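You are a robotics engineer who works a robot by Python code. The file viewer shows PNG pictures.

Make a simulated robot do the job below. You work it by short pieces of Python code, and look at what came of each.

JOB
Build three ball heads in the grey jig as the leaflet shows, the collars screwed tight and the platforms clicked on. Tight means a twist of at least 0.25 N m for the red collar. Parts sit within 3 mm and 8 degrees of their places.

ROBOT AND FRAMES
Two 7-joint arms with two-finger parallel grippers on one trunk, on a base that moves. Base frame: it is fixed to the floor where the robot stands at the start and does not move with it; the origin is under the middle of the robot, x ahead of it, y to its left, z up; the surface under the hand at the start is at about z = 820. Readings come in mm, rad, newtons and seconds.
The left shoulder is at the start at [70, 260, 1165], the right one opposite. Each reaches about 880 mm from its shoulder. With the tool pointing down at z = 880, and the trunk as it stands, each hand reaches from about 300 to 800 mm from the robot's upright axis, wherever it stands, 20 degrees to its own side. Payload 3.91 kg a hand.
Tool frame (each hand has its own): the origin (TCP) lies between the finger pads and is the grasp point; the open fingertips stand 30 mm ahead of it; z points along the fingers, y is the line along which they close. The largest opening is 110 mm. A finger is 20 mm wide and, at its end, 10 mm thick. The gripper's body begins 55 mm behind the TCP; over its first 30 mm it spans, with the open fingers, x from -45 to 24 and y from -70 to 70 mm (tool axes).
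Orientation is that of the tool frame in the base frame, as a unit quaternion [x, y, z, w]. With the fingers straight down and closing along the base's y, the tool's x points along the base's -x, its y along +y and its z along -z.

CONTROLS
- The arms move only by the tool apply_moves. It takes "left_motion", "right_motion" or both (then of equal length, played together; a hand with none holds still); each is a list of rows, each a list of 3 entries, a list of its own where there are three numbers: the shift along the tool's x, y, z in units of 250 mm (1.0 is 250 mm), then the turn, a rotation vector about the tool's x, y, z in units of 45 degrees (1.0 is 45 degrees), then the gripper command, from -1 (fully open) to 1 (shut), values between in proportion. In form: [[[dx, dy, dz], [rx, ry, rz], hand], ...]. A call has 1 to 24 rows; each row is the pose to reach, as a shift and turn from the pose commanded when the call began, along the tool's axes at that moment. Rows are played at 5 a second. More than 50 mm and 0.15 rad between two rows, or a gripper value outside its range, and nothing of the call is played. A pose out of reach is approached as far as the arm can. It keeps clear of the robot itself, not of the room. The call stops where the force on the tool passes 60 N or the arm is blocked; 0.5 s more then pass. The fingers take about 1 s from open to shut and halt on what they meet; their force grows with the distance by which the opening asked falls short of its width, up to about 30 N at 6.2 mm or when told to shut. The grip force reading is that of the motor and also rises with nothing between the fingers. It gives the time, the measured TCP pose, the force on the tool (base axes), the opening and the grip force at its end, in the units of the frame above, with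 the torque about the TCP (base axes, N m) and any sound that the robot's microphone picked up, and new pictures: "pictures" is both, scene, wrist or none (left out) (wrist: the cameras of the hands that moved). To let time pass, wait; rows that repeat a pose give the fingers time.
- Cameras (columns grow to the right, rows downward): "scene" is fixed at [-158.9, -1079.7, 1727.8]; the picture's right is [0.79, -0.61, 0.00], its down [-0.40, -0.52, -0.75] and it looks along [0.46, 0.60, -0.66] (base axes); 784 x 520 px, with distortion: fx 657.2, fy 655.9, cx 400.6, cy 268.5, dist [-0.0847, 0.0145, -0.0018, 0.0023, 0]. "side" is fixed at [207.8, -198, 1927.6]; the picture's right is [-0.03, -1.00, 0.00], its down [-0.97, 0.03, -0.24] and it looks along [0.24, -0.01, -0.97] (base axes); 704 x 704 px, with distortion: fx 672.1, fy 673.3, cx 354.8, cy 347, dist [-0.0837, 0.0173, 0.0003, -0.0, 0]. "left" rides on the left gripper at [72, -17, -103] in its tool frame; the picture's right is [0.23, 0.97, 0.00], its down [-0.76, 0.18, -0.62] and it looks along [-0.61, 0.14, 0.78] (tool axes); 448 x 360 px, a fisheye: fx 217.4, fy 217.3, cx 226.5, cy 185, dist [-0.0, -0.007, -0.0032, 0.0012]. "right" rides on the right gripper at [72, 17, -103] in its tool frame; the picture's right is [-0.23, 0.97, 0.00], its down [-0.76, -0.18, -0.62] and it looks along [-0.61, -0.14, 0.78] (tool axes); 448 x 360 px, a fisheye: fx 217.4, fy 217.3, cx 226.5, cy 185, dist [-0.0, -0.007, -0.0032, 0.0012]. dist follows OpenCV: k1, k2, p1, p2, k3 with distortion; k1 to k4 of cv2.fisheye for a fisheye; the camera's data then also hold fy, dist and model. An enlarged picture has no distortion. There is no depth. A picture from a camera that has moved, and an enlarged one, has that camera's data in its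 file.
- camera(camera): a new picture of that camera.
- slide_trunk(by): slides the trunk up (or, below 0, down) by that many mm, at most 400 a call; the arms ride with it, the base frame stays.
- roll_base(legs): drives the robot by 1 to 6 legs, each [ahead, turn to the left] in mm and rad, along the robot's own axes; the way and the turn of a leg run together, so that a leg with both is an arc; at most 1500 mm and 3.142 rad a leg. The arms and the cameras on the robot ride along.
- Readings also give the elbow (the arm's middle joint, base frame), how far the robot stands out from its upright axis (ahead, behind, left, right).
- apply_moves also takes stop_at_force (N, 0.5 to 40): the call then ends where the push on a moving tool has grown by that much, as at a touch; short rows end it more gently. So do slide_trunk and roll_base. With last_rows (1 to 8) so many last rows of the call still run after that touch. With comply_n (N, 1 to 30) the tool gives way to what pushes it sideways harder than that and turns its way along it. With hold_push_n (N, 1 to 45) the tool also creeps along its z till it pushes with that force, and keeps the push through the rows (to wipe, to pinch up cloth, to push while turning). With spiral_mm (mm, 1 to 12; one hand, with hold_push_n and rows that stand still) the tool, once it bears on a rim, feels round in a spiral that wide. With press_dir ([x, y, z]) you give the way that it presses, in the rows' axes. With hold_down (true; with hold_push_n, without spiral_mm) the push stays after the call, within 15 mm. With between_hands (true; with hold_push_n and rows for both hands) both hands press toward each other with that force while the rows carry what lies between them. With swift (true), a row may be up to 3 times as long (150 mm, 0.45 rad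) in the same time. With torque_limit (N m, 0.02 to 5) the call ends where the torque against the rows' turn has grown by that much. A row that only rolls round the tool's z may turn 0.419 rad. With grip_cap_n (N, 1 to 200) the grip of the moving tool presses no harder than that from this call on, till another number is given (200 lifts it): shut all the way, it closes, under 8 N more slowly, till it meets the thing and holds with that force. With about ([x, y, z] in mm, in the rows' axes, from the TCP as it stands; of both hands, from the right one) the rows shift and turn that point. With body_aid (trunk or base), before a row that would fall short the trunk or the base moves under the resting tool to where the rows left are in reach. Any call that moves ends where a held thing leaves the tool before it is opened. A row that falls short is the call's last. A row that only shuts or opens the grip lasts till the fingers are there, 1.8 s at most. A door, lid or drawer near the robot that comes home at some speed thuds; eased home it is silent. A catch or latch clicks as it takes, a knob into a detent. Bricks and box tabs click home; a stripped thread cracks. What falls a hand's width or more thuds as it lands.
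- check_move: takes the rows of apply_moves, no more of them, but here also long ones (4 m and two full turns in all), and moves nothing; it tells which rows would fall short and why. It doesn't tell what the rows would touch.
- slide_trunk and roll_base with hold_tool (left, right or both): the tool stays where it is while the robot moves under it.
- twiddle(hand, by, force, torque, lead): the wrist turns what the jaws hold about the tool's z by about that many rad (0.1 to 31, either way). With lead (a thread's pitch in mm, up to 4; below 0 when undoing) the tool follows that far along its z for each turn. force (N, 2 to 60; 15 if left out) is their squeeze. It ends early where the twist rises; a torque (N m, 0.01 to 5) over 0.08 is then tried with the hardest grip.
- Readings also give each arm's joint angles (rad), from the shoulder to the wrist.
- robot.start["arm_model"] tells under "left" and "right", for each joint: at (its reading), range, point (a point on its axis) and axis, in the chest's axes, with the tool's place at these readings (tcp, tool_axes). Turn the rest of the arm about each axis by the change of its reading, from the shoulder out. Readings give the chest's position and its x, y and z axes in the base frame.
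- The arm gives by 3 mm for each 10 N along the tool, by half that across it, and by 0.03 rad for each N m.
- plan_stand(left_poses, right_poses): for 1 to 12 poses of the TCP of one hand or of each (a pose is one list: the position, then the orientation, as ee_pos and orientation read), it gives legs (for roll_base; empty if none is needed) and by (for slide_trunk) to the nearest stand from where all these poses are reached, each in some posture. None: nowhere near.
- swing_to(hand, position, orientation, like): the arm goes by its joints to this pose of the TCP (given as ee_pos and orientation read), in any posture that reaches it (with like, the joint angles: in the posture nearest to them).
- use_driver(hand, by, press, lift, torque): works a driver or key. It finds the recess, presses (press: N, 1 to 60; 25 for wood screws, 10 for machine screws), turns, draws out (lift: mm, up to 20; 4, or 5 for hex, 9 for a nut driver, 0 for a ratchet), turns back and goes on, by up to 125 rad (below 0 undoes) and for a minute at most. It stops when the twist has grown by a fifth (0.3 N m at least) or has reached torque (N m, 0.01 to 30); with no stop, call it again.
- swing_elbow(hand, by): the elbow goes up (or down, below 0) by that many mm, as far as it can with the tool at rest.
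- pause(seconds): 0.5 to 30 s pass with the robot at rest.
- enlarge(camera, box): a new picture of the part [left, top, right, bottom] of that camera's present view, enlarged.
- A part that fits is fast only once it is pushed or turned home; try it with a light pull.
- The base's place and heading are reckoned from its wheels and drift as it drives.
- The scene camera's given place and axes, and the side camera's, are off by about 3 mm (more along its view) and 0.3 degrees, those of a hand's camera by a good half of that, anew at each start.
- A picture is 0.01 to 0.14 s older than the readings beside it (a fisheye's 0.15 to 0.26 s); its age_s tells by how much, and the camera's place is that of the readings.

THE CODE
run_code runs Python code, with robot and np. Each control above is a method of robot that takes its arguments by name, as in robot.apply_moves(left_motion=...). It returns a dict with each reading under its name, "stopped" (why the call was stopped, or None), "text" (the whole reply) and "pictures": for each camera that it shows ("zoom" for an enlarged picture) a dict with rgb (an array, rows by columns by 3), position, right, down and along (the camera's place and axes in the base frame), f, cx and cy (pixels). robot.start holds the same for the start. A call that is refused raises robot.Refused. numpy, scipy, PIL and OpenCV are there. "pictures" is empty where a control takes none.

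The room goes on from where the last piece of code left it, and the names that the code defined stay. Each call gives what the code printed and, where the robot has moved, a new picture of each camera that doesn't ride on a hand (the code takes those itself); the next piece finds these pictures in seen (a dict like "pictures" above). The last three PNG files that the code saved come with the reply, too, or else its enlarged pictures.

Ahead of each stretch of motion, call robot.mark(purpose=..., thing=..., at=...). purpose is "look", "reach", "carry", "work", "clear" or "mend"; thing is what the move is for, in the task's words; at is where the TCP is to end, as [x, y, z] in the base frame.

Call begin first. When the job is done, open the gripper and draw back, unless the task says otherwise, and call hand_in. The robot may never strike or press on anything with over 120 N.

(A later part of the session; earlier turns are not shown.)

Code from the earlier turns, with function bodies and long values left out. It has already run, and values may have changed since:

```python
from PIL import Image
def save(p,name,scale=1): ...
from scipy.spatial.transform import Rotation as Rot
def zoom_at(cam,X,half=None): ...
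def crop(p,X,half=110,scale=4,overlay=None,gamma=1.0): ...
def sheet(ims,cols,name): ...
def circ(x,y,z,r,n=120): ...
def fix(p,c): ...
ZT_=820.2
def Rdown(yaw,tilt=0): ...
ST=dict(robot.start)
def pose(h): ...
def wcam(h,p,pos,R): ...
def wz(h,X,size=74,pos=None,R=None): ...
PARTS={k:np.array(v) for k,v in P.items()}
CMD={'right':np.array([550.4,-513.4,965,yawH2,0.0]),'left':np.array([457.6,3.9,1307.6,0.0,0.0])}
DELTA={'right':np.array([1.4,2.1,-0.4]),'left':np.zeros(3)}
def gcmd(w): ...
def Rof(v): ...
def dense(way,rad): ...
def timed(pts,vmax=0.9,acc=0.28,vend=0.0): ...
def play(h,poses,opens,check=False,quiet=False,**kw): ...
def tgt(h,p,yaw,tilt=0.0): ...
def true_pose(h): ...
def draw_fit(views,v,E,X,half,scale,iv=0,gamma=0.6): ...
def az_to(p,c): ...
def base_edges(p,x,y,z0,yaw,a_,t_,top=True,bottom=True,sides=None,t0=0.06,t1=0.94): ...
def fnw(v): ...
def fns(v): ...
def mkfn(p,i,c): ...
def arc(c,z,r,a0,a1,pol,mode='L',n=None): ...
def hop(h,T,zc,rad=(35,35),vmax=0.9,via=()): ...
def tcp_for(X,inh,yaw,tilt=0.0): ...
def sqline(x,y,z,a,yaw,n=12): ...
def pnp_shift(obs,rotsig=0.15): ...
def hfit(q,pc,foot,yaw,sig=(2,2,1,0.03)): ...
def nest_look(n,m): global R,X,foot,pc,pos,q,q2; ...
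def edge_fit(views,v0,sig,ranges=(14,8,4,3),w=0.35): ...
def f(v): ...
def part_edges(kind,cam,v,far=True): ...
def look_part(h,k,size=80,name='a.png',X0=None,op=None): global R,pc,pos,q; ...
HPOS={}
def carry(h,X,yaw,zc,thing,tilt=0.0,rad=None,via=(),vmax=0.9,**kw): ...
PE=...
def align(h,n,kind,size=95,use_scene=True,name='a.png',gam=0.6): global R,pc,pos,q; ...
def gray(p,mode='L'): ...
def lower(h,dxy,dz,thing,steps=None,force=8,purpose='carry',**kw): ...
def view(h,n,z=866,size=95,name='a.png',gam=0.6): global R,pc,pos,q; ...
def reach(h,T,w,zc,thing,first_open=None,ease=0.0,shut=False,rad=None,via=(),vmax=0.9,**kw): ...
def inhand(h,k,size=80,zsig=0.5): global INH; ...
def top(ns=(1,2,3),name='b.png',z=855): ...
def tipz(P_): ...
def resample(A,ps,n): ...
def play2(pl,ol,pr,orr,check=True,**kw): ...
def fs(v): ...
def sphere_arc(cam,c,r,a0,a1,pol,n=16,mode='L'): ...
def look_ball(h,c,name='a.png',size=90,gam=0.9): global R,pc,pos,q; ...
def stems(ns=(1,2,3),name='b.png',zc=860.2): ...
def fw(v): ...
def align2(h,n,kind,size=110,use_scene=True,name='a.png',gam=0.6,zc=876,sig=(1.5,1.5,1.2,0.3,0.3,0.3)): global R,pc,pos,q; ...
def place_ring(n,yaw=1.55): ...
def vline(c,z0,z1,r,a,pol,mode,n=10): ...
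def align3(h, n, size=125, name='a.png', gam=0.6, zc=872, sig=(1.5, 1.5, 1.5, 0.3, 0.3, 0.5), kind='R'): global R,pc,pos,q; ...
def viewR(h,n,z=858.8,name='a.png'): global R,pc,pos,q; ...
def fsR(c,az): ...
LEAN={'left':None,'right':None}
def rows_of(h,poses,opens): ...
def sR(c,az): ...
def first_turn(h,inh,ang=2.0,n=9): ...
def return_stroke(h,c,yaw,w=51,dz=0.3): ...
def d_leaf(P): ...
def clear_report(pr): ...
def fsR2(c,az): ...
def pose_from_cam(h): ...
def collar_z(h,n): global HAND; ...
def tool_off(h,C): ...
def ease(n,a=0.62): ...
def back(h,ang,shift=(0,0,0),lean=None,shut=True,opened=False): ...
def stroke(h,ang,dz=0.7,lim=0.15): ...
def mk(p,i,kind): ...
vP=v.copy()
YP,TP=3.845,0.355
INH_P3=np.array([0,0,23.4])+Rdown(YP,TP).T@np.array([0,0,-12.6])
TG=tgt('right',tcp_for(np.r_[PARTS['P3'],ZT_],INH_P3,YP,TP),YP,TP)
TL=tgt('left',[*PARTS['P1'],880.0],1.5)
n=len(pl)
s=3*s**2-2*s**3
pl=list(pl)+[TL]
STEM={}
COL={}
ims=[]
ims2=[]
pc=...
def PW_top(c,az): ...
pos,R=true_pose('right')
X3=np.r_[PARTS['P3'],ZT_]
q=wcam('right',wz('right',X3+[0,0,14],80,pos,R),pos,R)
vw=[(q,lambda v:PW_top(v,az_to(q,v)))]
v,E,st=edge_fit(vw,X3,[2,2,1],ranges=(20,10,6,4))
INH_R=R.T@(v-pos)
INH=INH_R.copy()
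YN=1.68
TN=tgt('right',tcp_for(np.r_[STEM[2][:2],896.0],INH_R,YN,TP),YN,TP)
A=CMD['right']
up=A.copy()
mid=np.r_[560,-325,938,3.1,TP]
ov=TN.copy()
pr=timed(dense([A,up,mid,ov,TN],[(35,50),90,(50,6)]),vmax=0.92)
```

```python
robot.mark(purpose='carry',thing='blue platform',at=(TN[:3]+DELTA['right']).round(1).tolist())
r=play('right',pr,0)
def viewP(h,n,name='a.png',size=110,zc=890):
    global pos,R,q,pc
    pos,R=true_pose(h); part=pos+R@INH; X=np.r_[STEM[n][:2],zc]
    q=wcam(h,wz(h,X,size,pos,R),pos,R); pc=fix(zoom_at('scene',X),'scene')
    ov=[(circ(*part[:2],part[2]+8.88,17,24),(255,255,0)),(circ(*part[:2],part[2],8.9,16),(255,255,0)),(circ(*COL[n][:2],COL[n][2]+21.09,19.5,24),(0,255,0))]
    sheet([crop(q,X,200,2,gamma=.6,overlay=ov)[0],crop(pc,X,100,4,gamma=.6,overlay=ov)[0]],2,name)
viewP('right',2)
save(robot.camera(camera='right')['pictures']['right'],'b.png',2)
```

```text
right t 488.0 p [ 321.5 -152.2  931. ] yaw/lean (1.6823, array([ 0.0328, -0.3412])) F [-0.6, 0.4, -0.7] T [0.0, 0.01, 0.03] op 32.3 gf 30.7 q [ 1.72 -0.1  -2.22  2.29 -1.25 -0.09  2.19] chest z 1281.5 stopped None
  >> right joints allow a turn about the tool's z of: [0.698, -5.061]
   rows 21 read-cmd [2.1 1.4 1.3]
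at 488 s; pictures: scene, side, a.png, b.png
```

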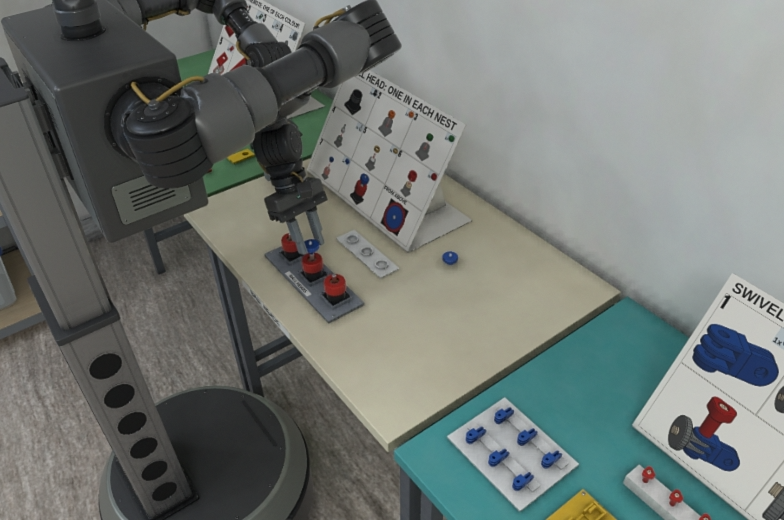

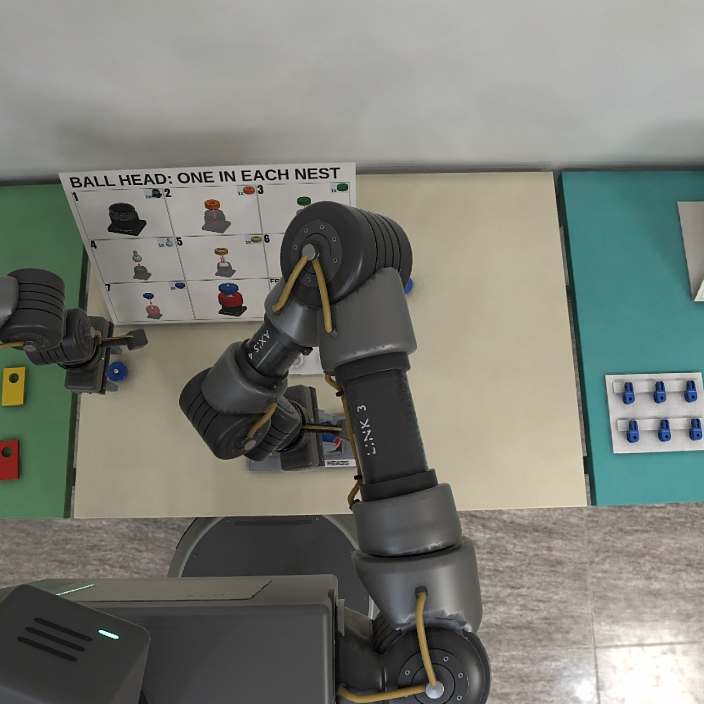

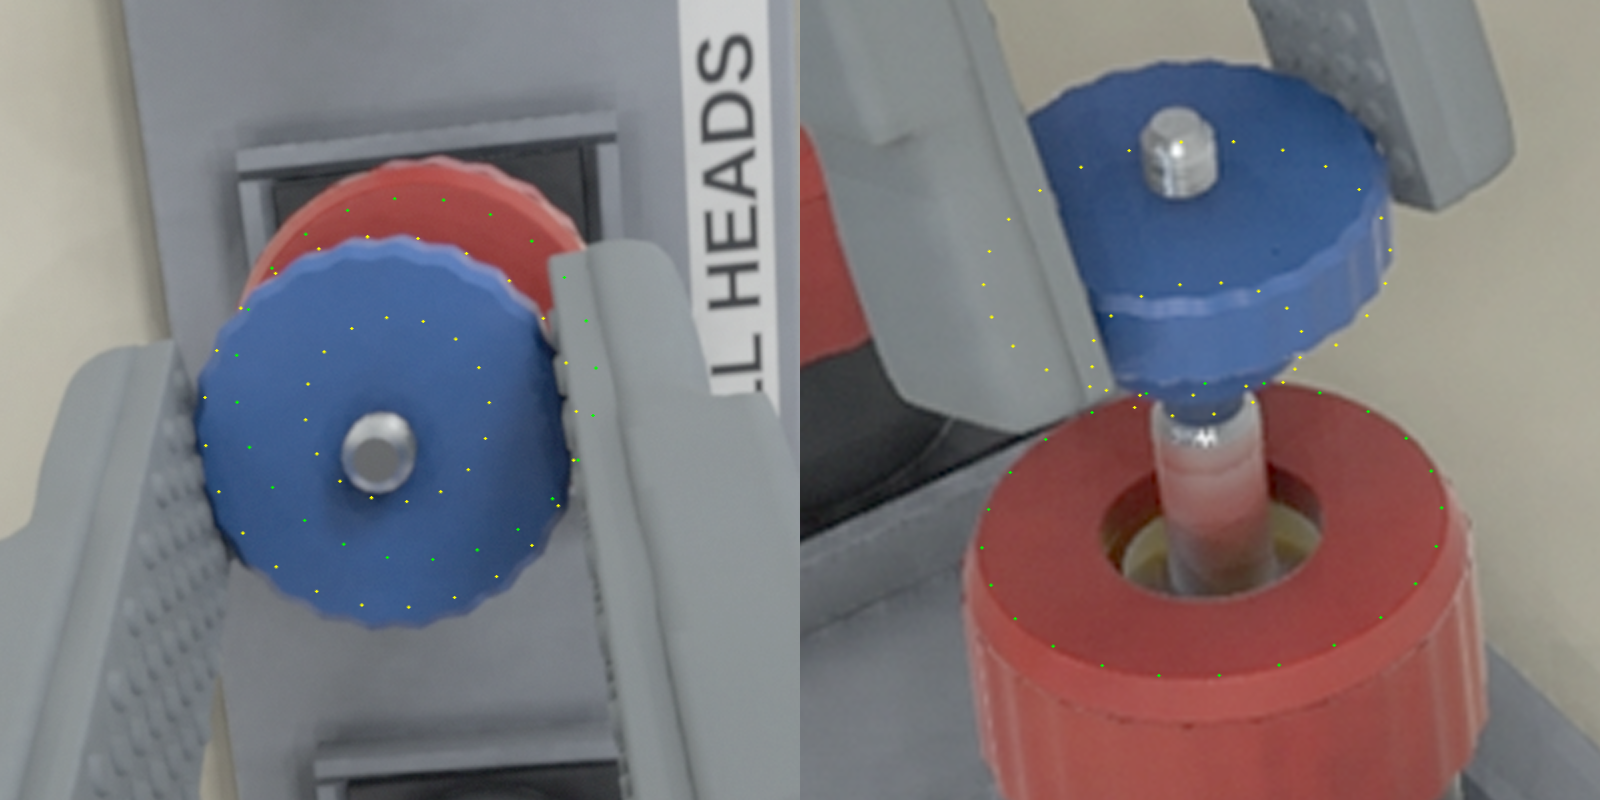

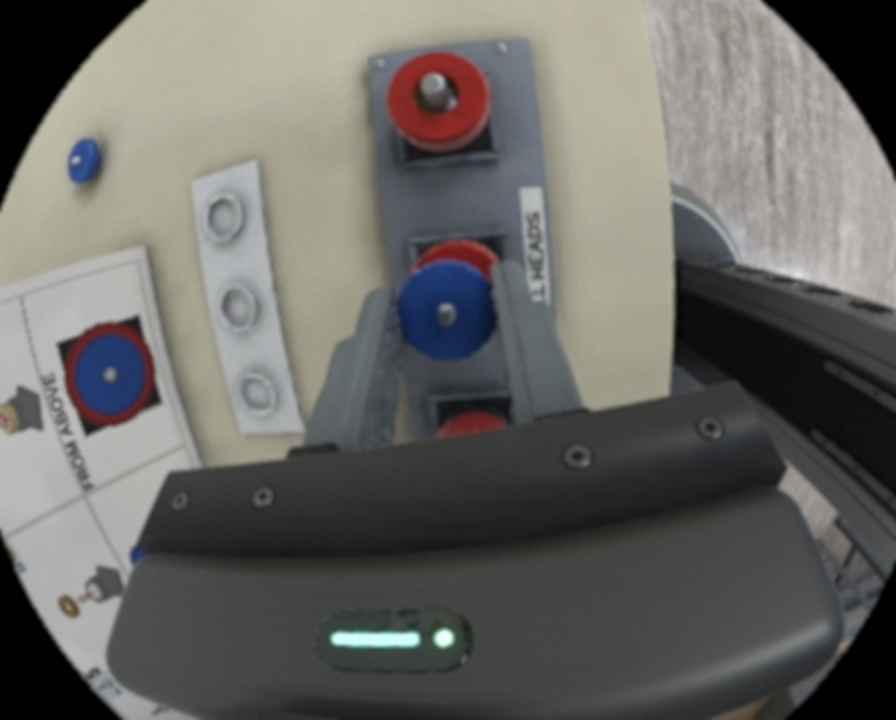

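```python
def alignP(h,n,other=None,name='a.png',size=110,tilted=False,sc=(-15,62),far=(-50,40),usecol=True):
    global pos,R,q,pc
    pos=true_pose(h)[0]; Rc=true_pose(h)[1]; R=(Rot.from_matrix(np.array([Rc,pose(h)[1],pose(h)[1]])).mean()).as_matrix()
    part=pos+R@INH; X=np.r_[STEM[n][:2],890]
    q=wcam(h,wz(h,X,size,pos,R),pos,R); pc=fix(zoom_at('scene',X),'scene')
    def fw(v):
        c=COL[n]-v[:3]; az=az_to(q,c); pp=part+v[3:6]; yw=np.degrees(CMD[h][3])+180
        if tilted: return [arc(pp,pp[2]+15.4,16.85,yw-50,yw+50,-1,'P'),arc(pp,pp[2]+15.4,16.85,yw+180-50,yw+180+50,-1,'P')]+([arc(c,c[2],21.37,yw-38,yw+38,-1,'R')] if usecol else [])
        return PE['P']['w'](pp,az_to(q,pp))+([arc(c,c[2],21.37,az-45,az+45,-1,'R')] if usecol else [])
    def fs(v):
        pp=part+v[3:6]+v[:3]; az=az_to(pc,pp)
        return [arc(pp,pp[2]+8.88,17.0,az+28,az+sc[1],-1,'P'),arc(pp,pp[2]+16.3,16.53,az+180+far[0],az+180+far[1],-1,'P'),
                vline(pp,pp[2]+17.5,pp[2]+20.3,3.05,az+90,1,'P',6),vline(pp,pp[2]+17.5,pp[2]+20.3,3.05,az-90,1,'P',6)]
    vw=[(q,fw),(pc,fs)]
    if other:
        q2=wcam(h,wz(h,COL[other]+[0,0,15],90,pos,R),pos,R)
        def fo(v):
            c=COL[other]-v[:3]; az=az_to(q2,c)
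            return [arc(c,c[2],21.37,az-60,az+60,-1,'R'),arc(c,c[2]+21.09,9.43,az-80,az+80,1,'R',16),arc(c,c[2]+18.1,21.1,az+180-60,az+180+60,-1,'R')]
        vw.append((q2,fo))
    v,E,st=edge_fit(vw,np.zeros(6),(2,2,1.5,.4,.4,.5),ranges=(22,12,6,4,3))
    P_=part+v[:3]+v[3:]; print('hand off',v[:3].round(2),'in-hand',v[3:].round(2),st,'part',P_.round(2),'to stem',(STEM[n][:2]-P_[:2]).round(2))
    ims=[draw_fit(vw,v,E,X,200,2,0,.6),draw_fit(vw,v,E,X+[0,0,6],100,4,1,.6)]
    if other: ims.append(draw_fit(vw,v,E,COL[other]+[0,0,15],200,2,2,.6))
    sheet(ims,len(ims),name); return v,P_
v,P_=alignP('right',2,other=3,tilted=True)
v2,P2_=alignP('right',2,other=None,tilted=True,name='b.png')
X=np.r_[STEM[2][:2],895]; ps=fix(zoom_at('side',X),'side')
Image.fromarray(crop(ps,X,100,4,gamma=.7,overlay=[(circ(*P_[:2],P_[2]+15.4,16.85,36),(255,255,0)),(circ(*P_[:2],P_[2]+22.5,2.2,12),(255,0,0))])[0]).save('c.png')
```

```text
hand off [1.15 0.54 1.07] in-hand [-0.3  -0.2  -0.11] (155, 0.43, 0.88) part [ 322.5  -159.62  896.94] to stem [-0.73 -0.45]
hand off [1.26 1.05 0.5 ] in-hand [-0.22 -0.21 -0.01] (91, 0.5, 0.82) part [ 322.68 -159.13  896.47] to stem [-0.91 -0.94]
at 488 s; pictures: b.png, c.png
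```

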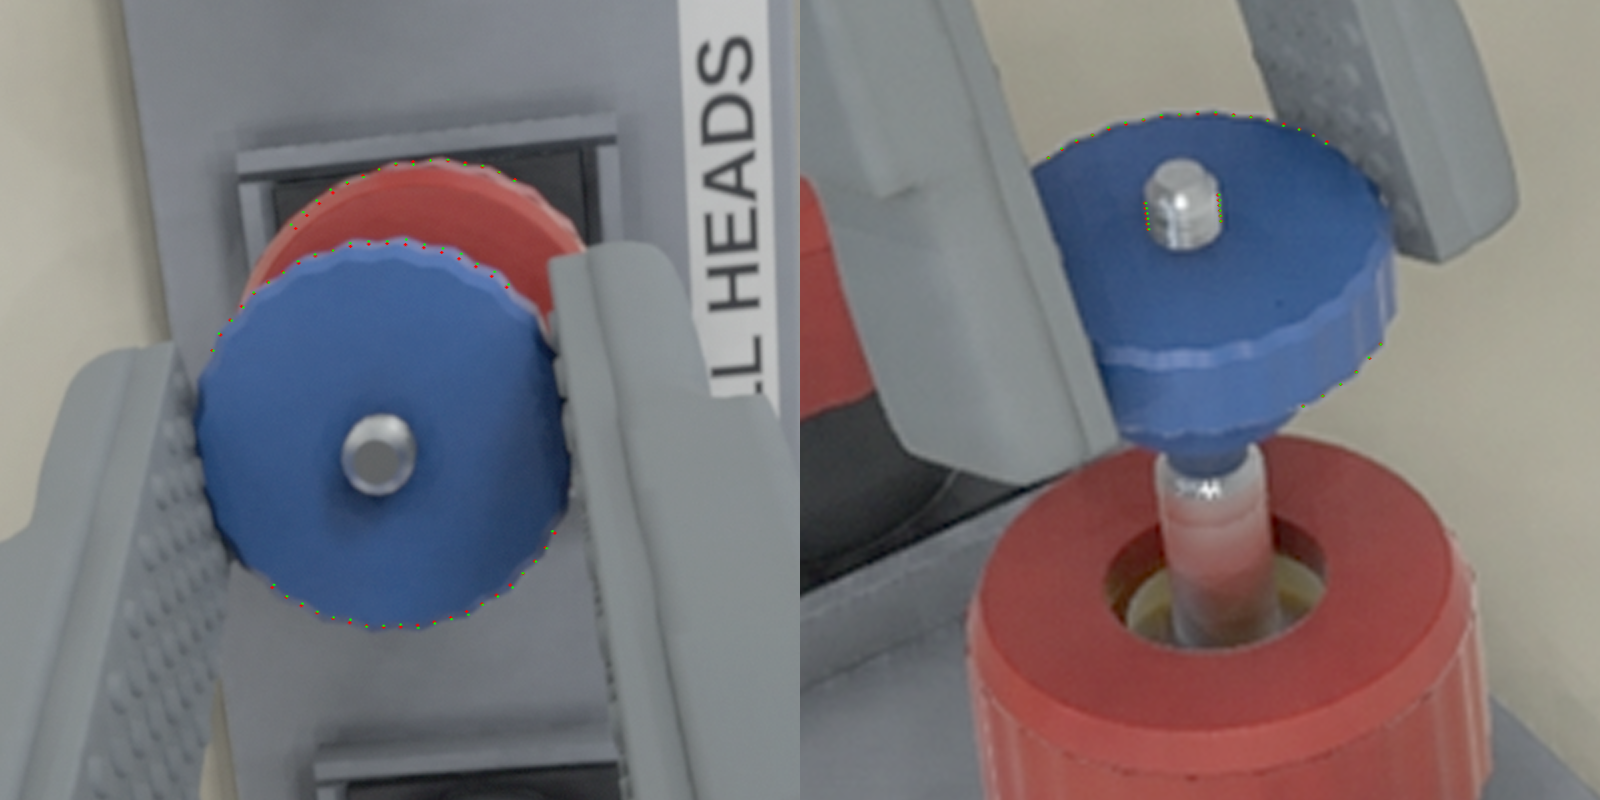

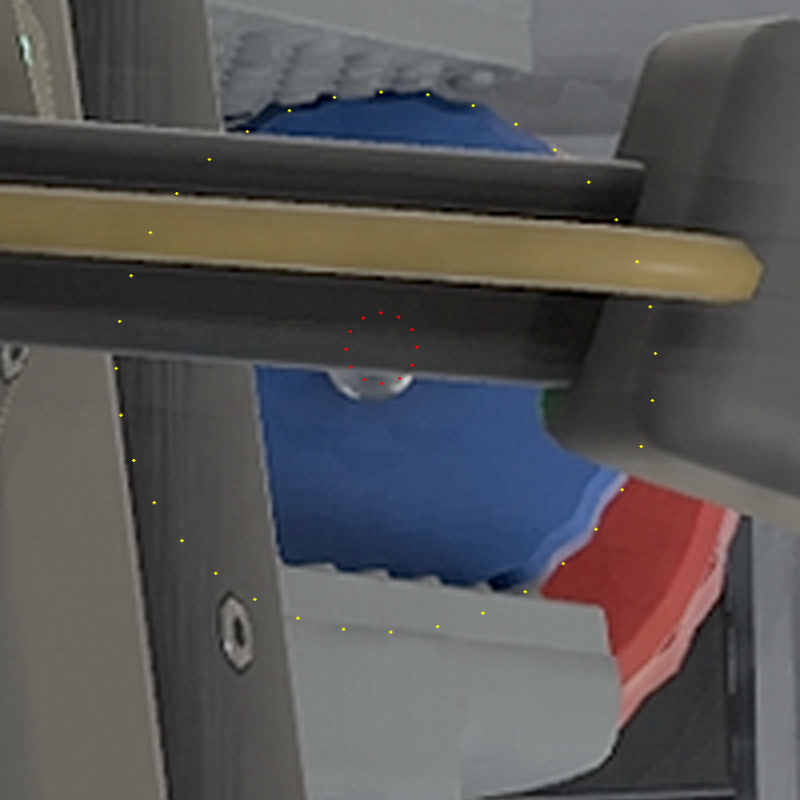

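```python
A_hover=CMD['right'].copy(); p_hover=pose('right')[0].copy()
r=lower('right',(-0.8,-1.2),18,'blue platform',steps=[0.7,2.5,4.5,6,7.5,9,10.5,12,13.5,15,16.5,18],force=4)
d=pose('right')[0]-p_hover; print(d)
CMD['right']=A_hover+[-0.8,-1.2,d[2] if r['stopped'] else -18,0,0]
v,P_=alignP('right',2,other=None,tilted=True,name='a.png')
```

```text
right t 490.9 p [ 319.6 -155.   918.2] yaw/lean (1.6848, array([ 0.0361, -0.3409])) F [0.5, 0.7, -0.8] T [0.05, 0.0, -0.02] op 32.3 gf 29.3 q [ 1.68 -0.1  -2.24  2.27 -1.25 -0.13  2.18] chest z 1281.4 stopped stopped in row 12 (right hand): the force on the tool changed by as much as was asked; the commanded pose now lies on the row's line, as far along as the tool got
  >> right joints allow a turn about the tool's z of: [0.698, -5.061] | heard: snap | stopped in row 12 (right hand): the force on the tool changed by as much as was asked; the commanded pose now lies on the row's line, as far along as the tool got
   rows 12 read-cmd [  0.2  -1.4 -11.5]
[ -1.9  -2.8 -12.8]
hand off [ 0.93  0.52 -0.73] in-hand [-0.23 -0.22 -0.12] (91, 0.48, 0.82) part [ 321.62 -160.86  882.33] to stem [0.15 0.79]
at 491 s; pictures: scene, side, a.png
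```

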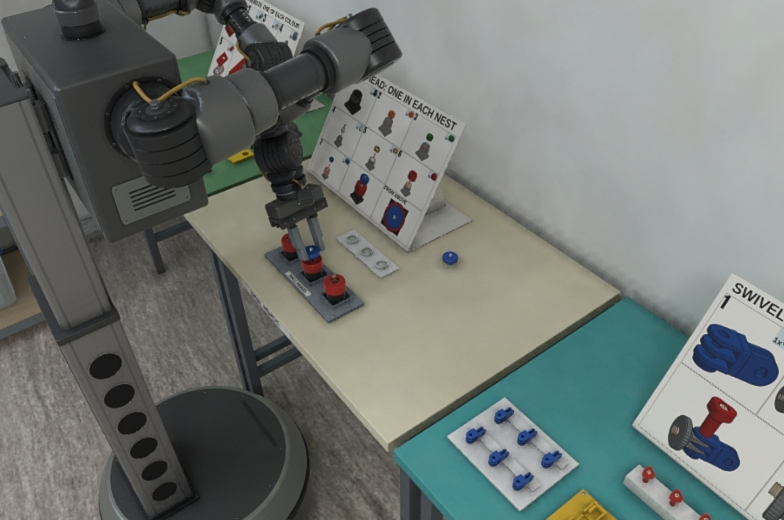

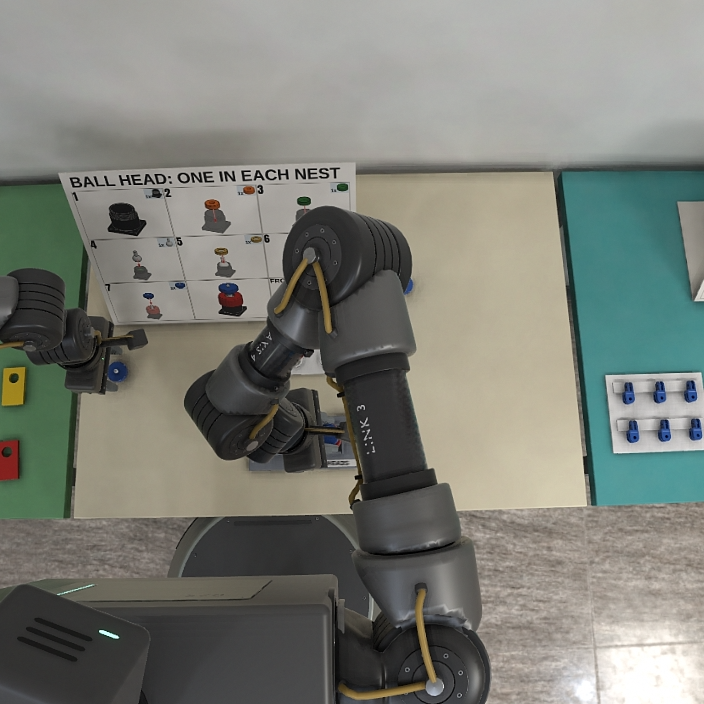

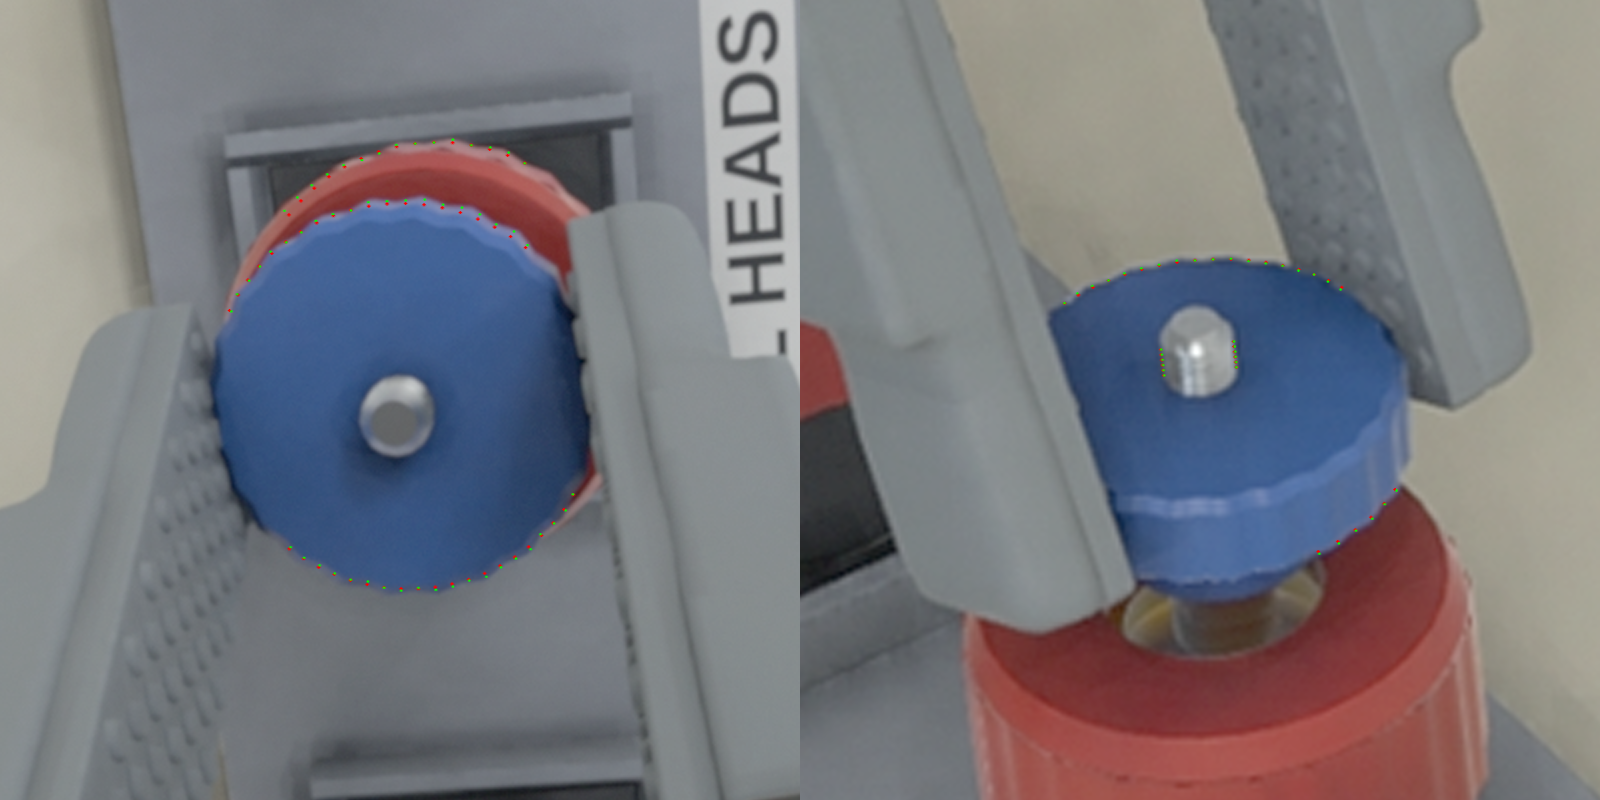

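```python
def col_scene(n,z0=854.8):
    pc=fix(zoom_at('scene',np.r_[HPOS[n],875]),'scene')
    vw=[(pc,lambda v:[arc(v,v[2],21.37,az_to(pc,v)-70,az_to(pc,v)+70,-1,'R'),vline(v,v[2]+1,v[2]+14,21.5,az_to(pc,v)+89,-1,'R')])]
    v,E,st=edge_fit(vw,[*COL[n][:2],z0],[.3,.3,3],ranges=(14,8,4,3)); print('collar',v.round(2),st); return v
c0=col_scene(2)
def pull(h,dz=2.6):
    A=CMD[h].copy(); ps=[A+[0,0,dz*0.5,0,0],A+[0,0,dz,0,0],A+[0,0,dz,0,0]]
    robot.mark(purpose='work',thing='blue platform',at=(ps[-1][:3]+DELTA[h]).round(1).tolist())
    return play(h,ps,0)
r=pull('right')
c1=col_scene(2,856); v,P1_=alignP('right',2,other=None,tilted=True,name='a.png',usecol=False)
print('collar rose',(c1[2]-c0[2]).round(2),'platform rose',(P1_[2]-P_[2]).round(2))
```

```text
collar [ 321.51 -159.2   854.08] (38, 0.23, 1.0)
right t 491.7 p [ 319.  -153.5  919.2] yaw/lean (1.6837, array([ 0.0346, -0.3426])) F [1.0, 0.5, -2.1] T [0.02, 0.01, 0.0] op 32.3 gf 30.4 q [ 1.68 -0.1  -2.24  2.28 -1.25 -0.13  2.19] chest z 1281.5 stopped None
  >> right joints allow a turn about the tool's z of: [0.698, -5.061]
   rows 3 read-cmd [ 0.4  1.3 -0.3]
collar [ 321.47 -159.18  854.9 ] (38, 1.66, 0.32)
hand off [-0.08 -0.1  -0.07] in-hand [-0.27 -0.18 -0.04] (76, 0.41, 0.86) part [ 320.53 -161.47  885.67] to stem [1.24 1.4 ]
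collar rose 0.81 platform rose 3.35
at 492 s; pictures: scene, side, a.png
```

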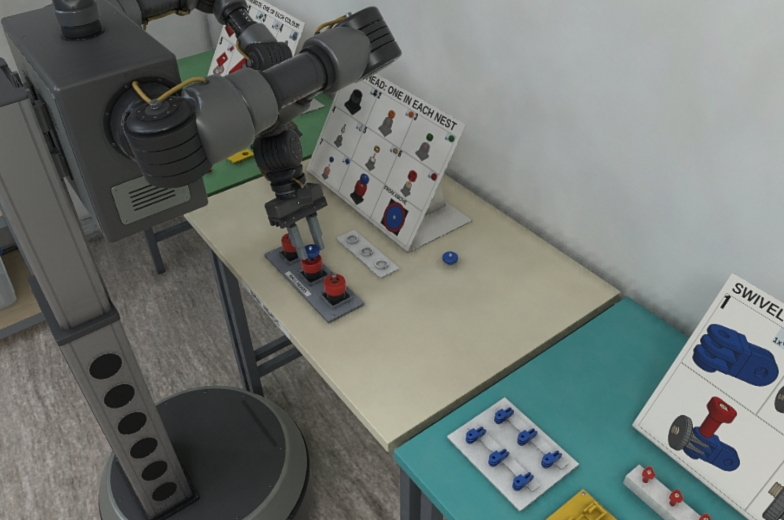

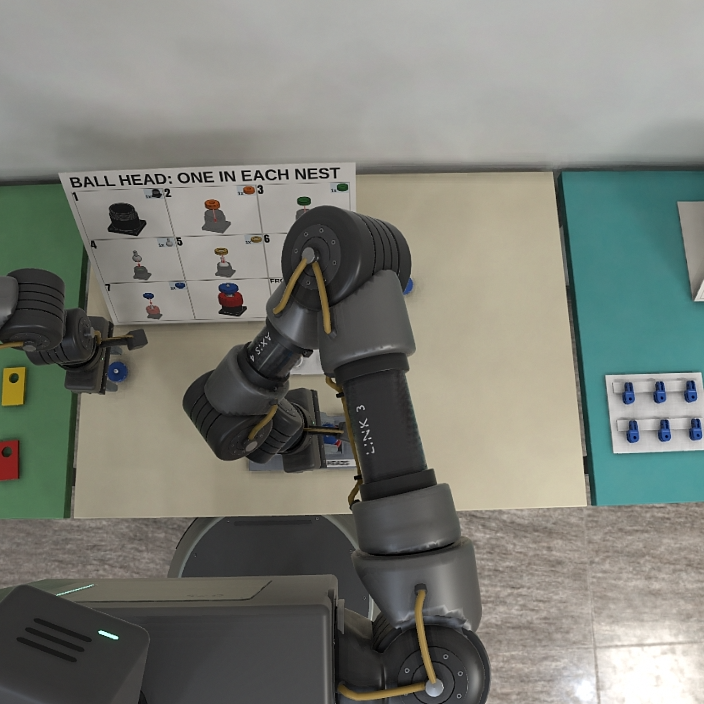

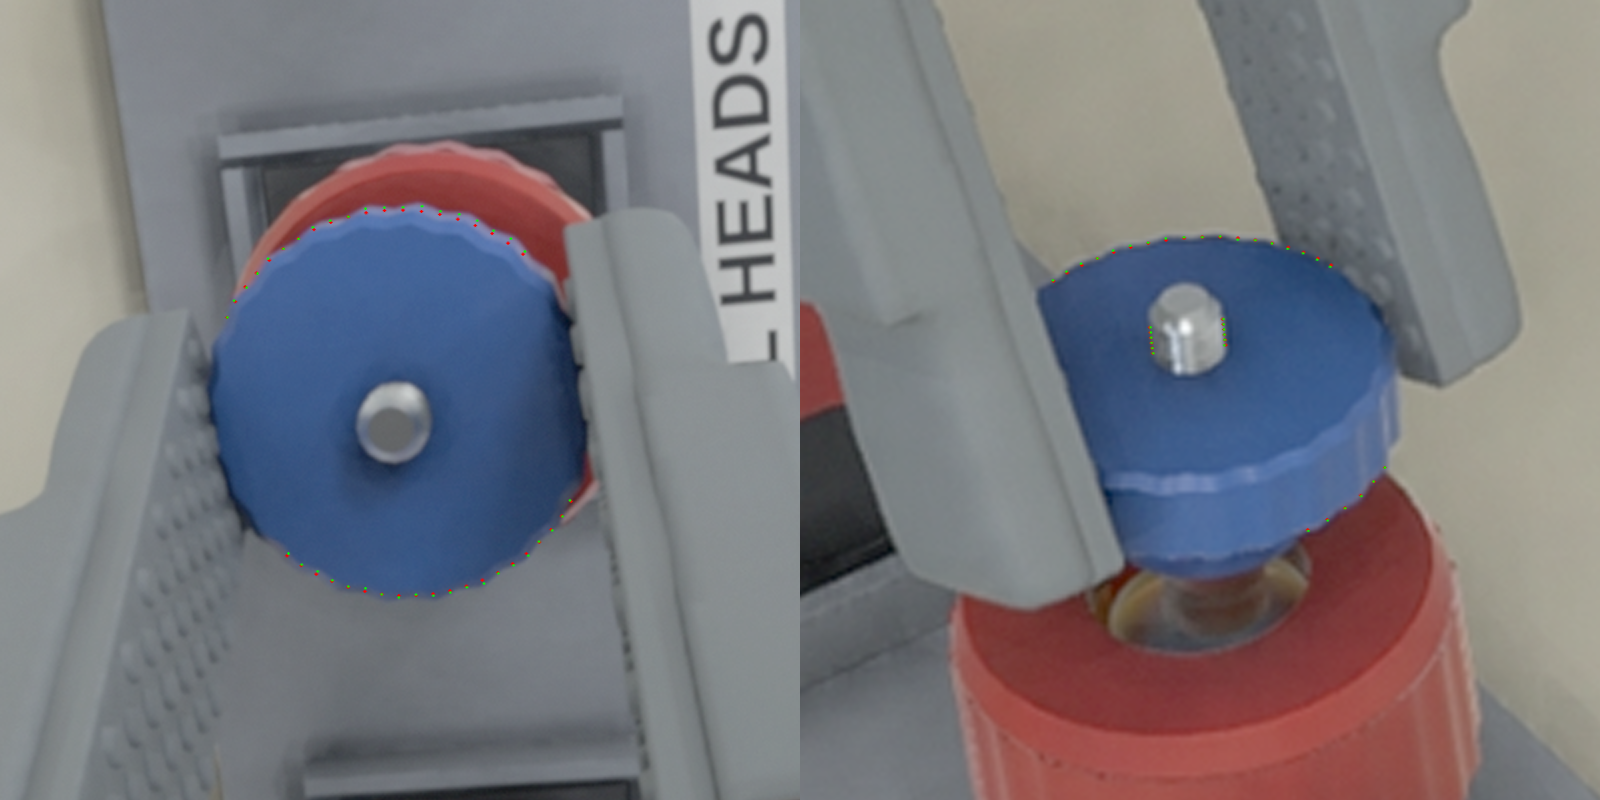

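```python
X=np.r_[HPOS[2],862]; pc=fix(zoom_at('scene',X),'scene')
ov=[(circ(*COL[2][:2],854.8,21.37,40),(0,255,0)),(circ(*COL[2][:2],875.85,19.5,40),(0,255,0)),(circ(*COL[2][:2],875.85,9.43,20),(0,255,0))]
im1=crop(pc,X,150,3,gamma=.55,overlay=ov)[0]; im2=crop(pc,X+[0,0,18],50,9,gamma=.55)[0]
sheet([im1,im2],2,'a.png')
```

```text
at 492 s; pictures: a.png
```

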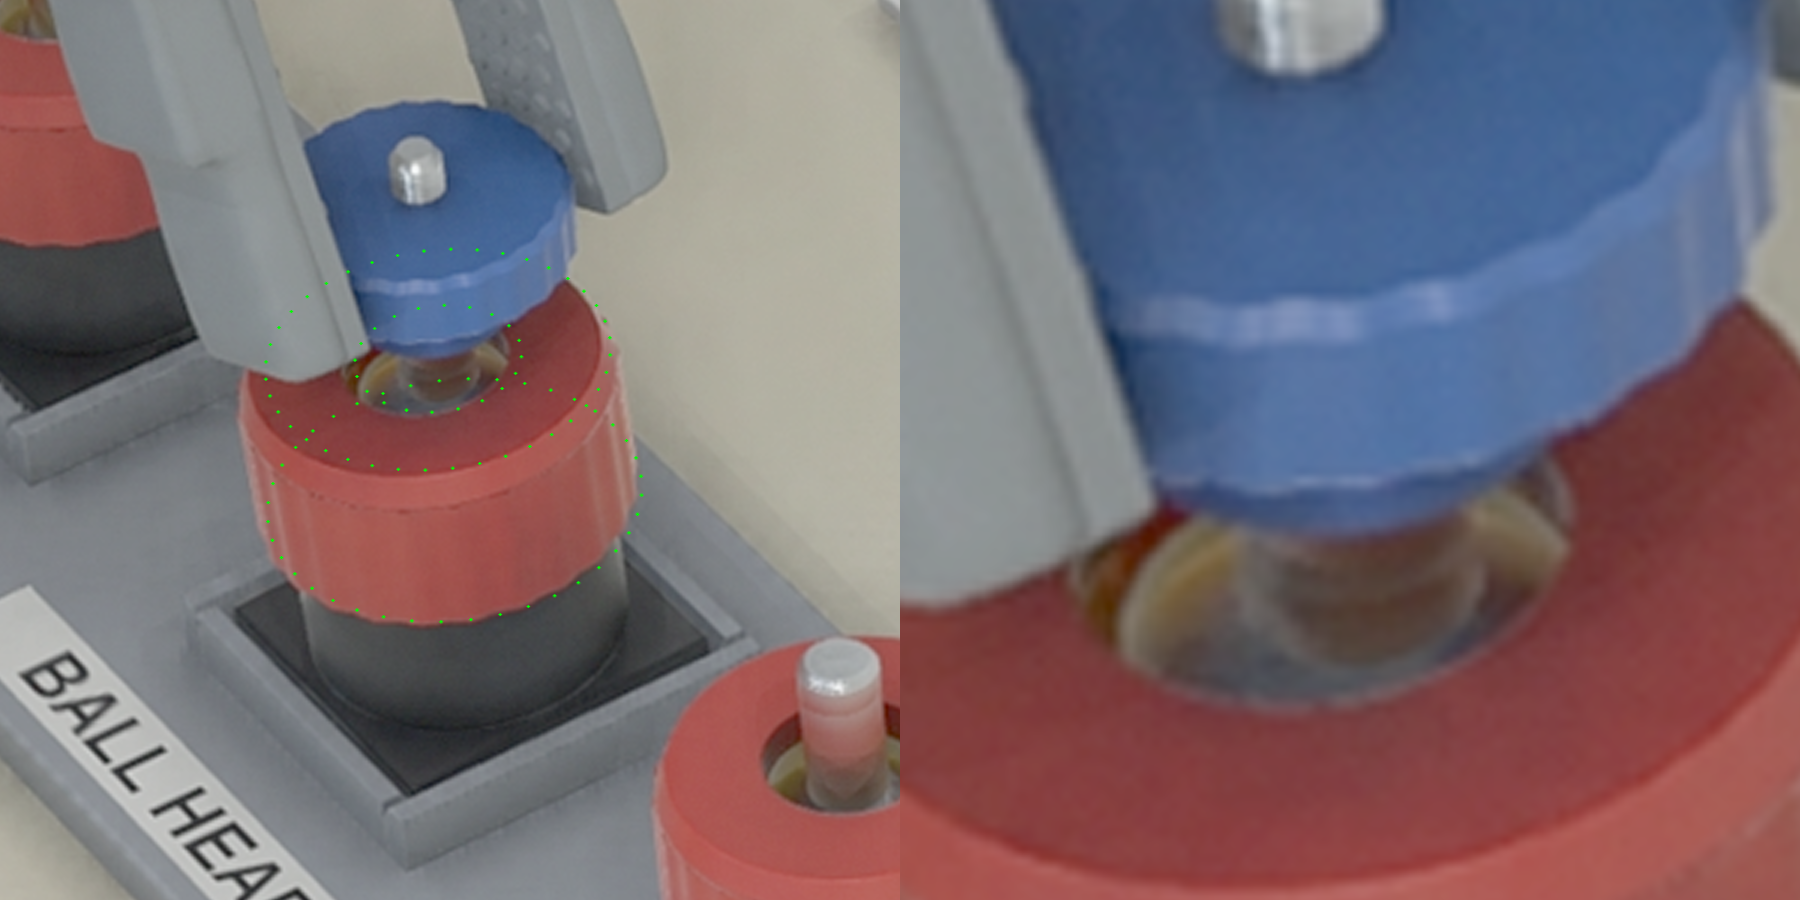

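```python
r=lower('right',(0.5,0.6),3.3,'blue platform',steps=[1.2,2.5,3.3],force=8,purpose='work')
c1=col_scene(2); v,P1_=alignP('right',2,other=3,tilted=True,name='b.png')
X=np.r_[HPOS[2],862]; pc=fix(zoom_at('scene',X),'scene')
ov=[(circ(*COL[2][:2],854.8,21.37,40),(0,255,0)),(circ(*COL[2][:2],875.85,19.5,40),(0,255,0)),(circ(*COL[2][:2],875.85,9.43,20),(0,255,0))]
ps=fix(zoom_at('side',X+[0,0,30]),'side')
sheet([crop(pc,X+[0,0,8],150,3,gamma=.55,overlay=ov)[0],crop(ps,X+[0,0,30],90,5,gamma=.7,overlay=[(circ(*COL[2][:2],882.3+15.4,16.85,36),(255,255,0)),(circ(*COL[2][:2],882.3+22.5,2.2,12),(255,0,0))])[0]],2,'a.png')
```

```text
right t 492.7 p [ 320.3 -152.8  916.8] yaw/lean (1.6837, array([ 0.0346, -0.3426])) F [-0.5, 0.3, 1.1] T [0.0, -0.01, 0.0] op 32.3 gf 29.9 q [ 1.68 -0.1  -2.24  2.26 -1.25 -0.13  2.18] chest z 1281.5 stopped None
  >> right joints allow a turn about the tool's z of: [0.698, -5.061]
   rows 3 read-cmd [1.2 1.4 0.6]
collar [ 321.5  -159.19  854.63] (38, 0.18, 1.0)
hand off [0.73 0.2  0.35] in-hand [-0.18 -0.19 -0.  ] (155, 0.41, 0.88) part [ 321.93 -160.59  882.83] to stem [-0.16  0.52]
at 493 s; pictures: scene, side, a.png
```

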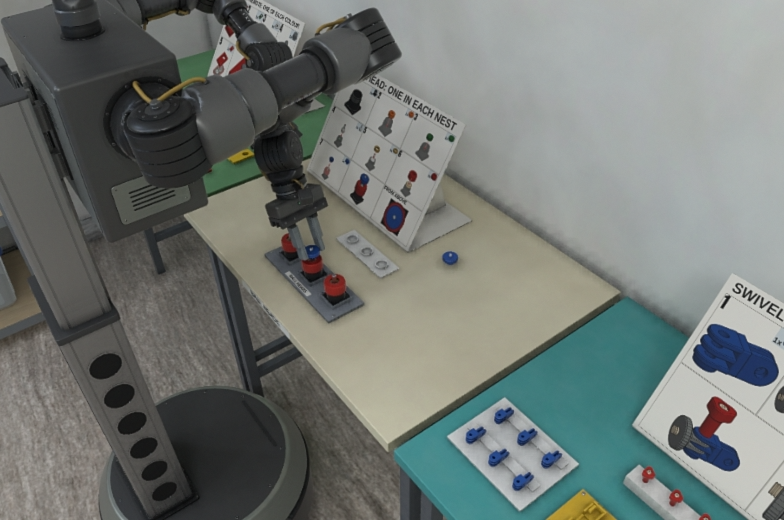

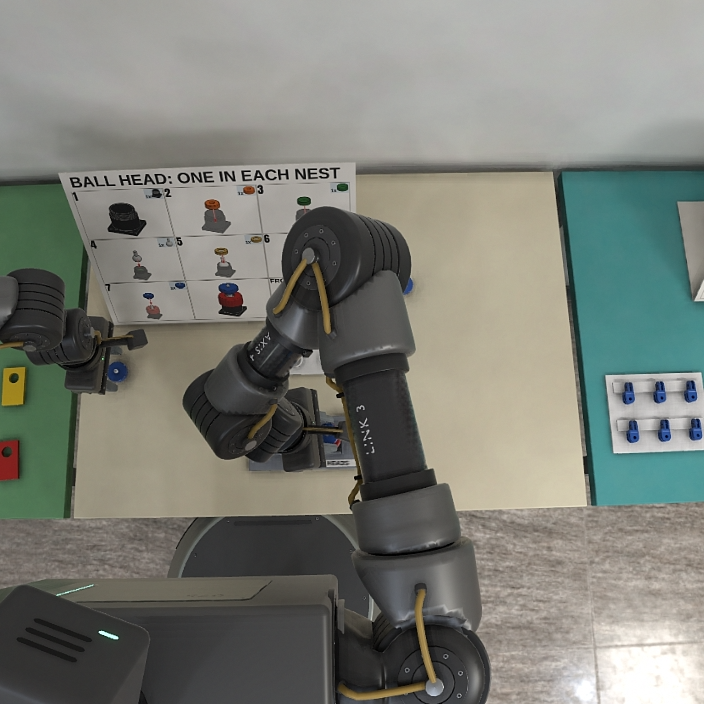

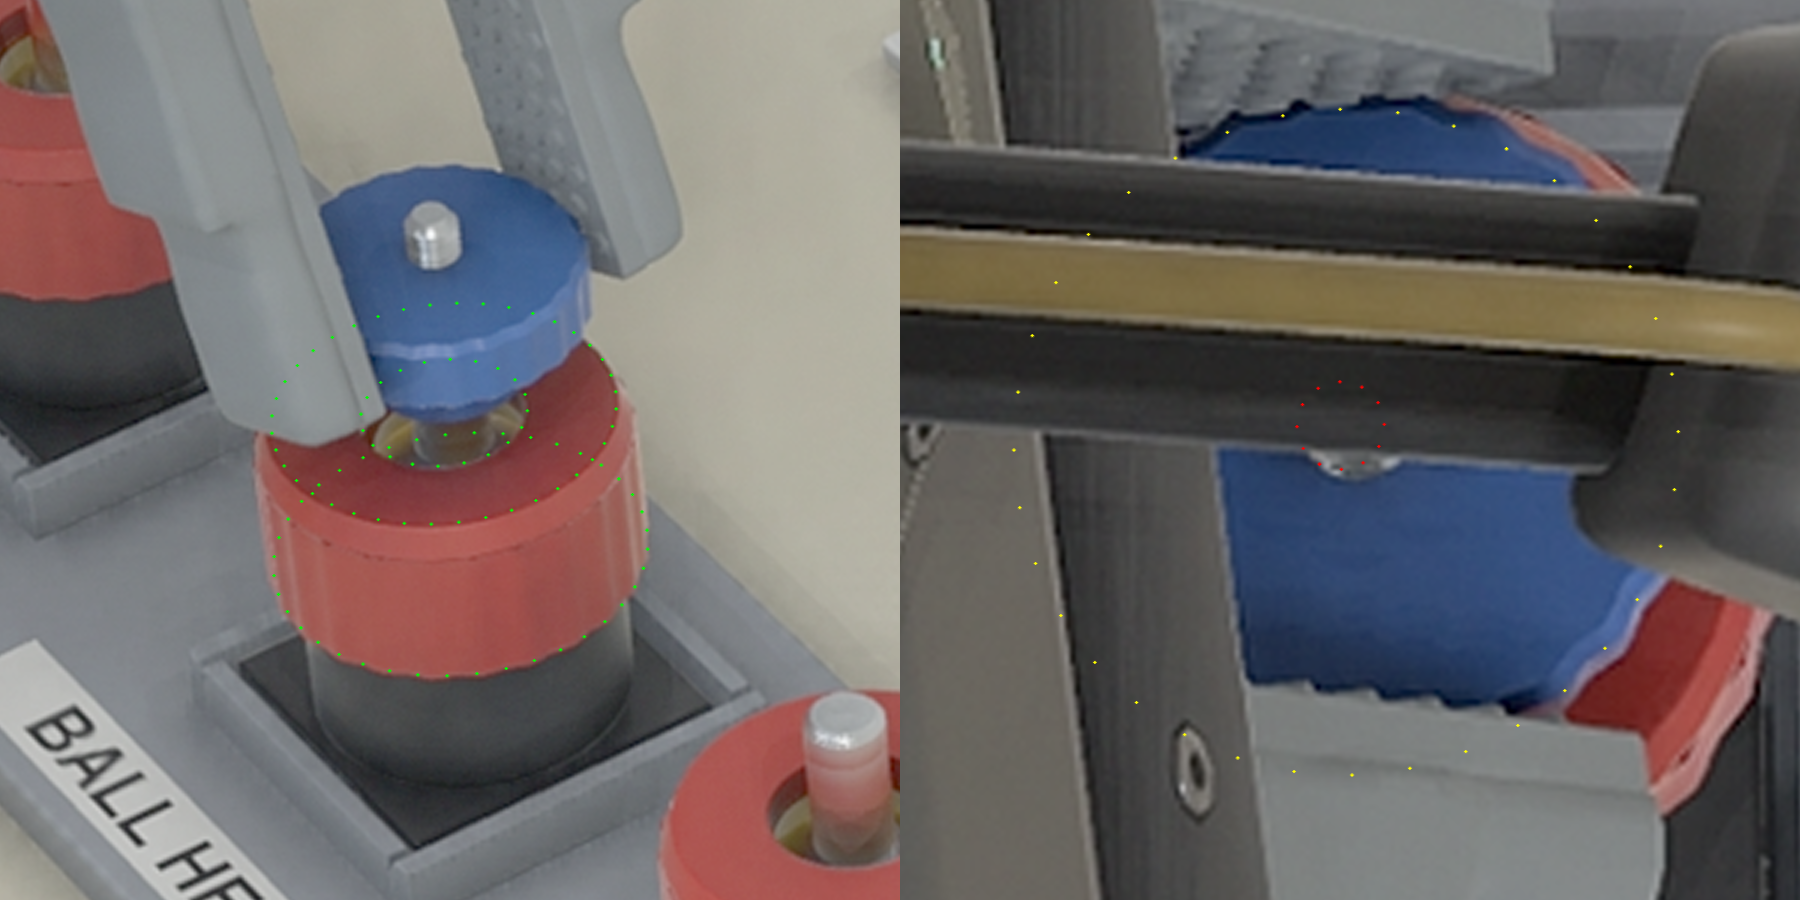

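```python
X1=np.r_[PARTS['P1'],ZT_]; pos,R=true_pose('left')
qL=wcam('left',wz('left',X1+[0,0,14],70,pos,R),pos,R); ps1=fix(zoom_at('side',X1+[0,0,12]),'side'); pc1=fix(zoom_at('scene',X1+[0,0,12]),'scene')
def f_w(v): c=v[:3]-v[3:]; return PE['P']['w'](c,az_to(qL,c))
def f_s(v): c=v[:3]; az=az_to(ps1,c); return [arc(c,c[2]+8.88,17,az-50,az+60,-1,'P'),vline(c,c[2]+17,c[2]+20,3.05,az+90,1,'P',6),vline(c,c[2]+17,c[2]+20,3.05,az-90,1,'P',6)]
def f_c(v): c=v[:3]; az=az_to(pc1,c); return [arc(c,c[2]+8.88,17,az-80,az-28,-1,'P'),arc(c,c[2]+8.88,17,az+28,az+80,-1,'P'),arc(c,c[2]+16.3,16.53,az+180-50,az+180+50,-1,'P')]
vw=[(qL,f_w),(ps1,f_s),(pc1,f_c)]
v,E,st=edge_fit(vw,np.r_[X1,0,0,0],[1,1,.3,3,3,1.5],ranges=(25,14,8,4,3)); print(v.round(2),st); vL=v.copy()
sheet([draw_fit(vw,v,E,X1+[0,0,12],150,2,0,.8),draw_fit(vw,v,E,X1+[0,0,12],100,3,1,.8),draw_fit(vw,v,E,X1+[0,0,12],100,3,2,.8)],3,'a.png')
CMD['right'][3:]=[1.683,0.352]; CMD['right'][:3]+=[0.6,0.3,0.2]
TR=tgt('right',[*PARTS['P2'],854.4],1.6)
A=CMD['right'].copy(); up=A.copy(); up[:3]-=Rof(A)[:,2]*31; mid=np.r_[450,-250,940,1.64,0.12]; ov=TR.copy(); ov[2]=925
pr=timed(dense([A,up,mid,ov,TR],[(9,40),70,(50,40)])); ch=np.array(ST['chest position']); clear_report(pr)
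```

```text
[442.15 193.48 820.21  -0.07  -0.52  -0.59] (76, 0.38, 0.86)
[ 319.4  -151.22  923.72    1.68    0.35] [(303, 198, 'ymax', -67, 0.17, 0.0)]
[ 318.94 -146.1   938.02    1.68    0.35] [(311, 206, 'ymax', -62, 0.21, 0.0)]
[ 328.74 -152.09  943.54    1.68    0.33] [(306, 201, 'ymax', -69, 0.21, 0.0)]
[ 349.39 -168.33  944.22    1.67    0.3 ] [(289, 184, 'ymax', -89, 0.23, 0.0)]
[ 380.19 -193.33  942.93    1.66    0.24] [(262, 158, 'ymax', -119, 0.25, 0.0)]
[ 415.04 -220.66  941.32    1.65    0.18] [(231, 128, 'ymax', -152, 0.28, 0.0)]
[ 452.43 -244.27  938.72    1.64    0.13] [(198, 96, 'ymax', -182, 0.33, 0.0)]
[ 492.26 -263.31  935.01    1.63    0.08] [(167, 60, 'ymax', -206, 0.37, 0.0)]
[ 532.27 -277.53  930.54    1.61    0.04] [(139, 29, 'ymax', -225, 0.37, 0.0)]
[ 562.04 -287.49  921.44    1.61    0.02] [(120, 28, 'ymax', -238, 0.37, 0.0)]
[ 577.34 -292.61  903.05    1.6     0.  ] [(108, 34, 'ymax', -245, 0.37, 0.0)]
[ 580.38 -293.63  877.31    1.6     0.  ] [(100, 41, 'ymax', -246, 0.37, 0.0)]
[ 580.38 -293.63  860.03    1.6     0.  ] [(95, 46, 'ymax', -246, 0.37, 0.0)]
[ 580.38 -293.63  853.6     1.6     0.  ] [(93, 48, 'ymax', -246, 0.37, 0.0)]
at 493 s; pictures: a.png
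```

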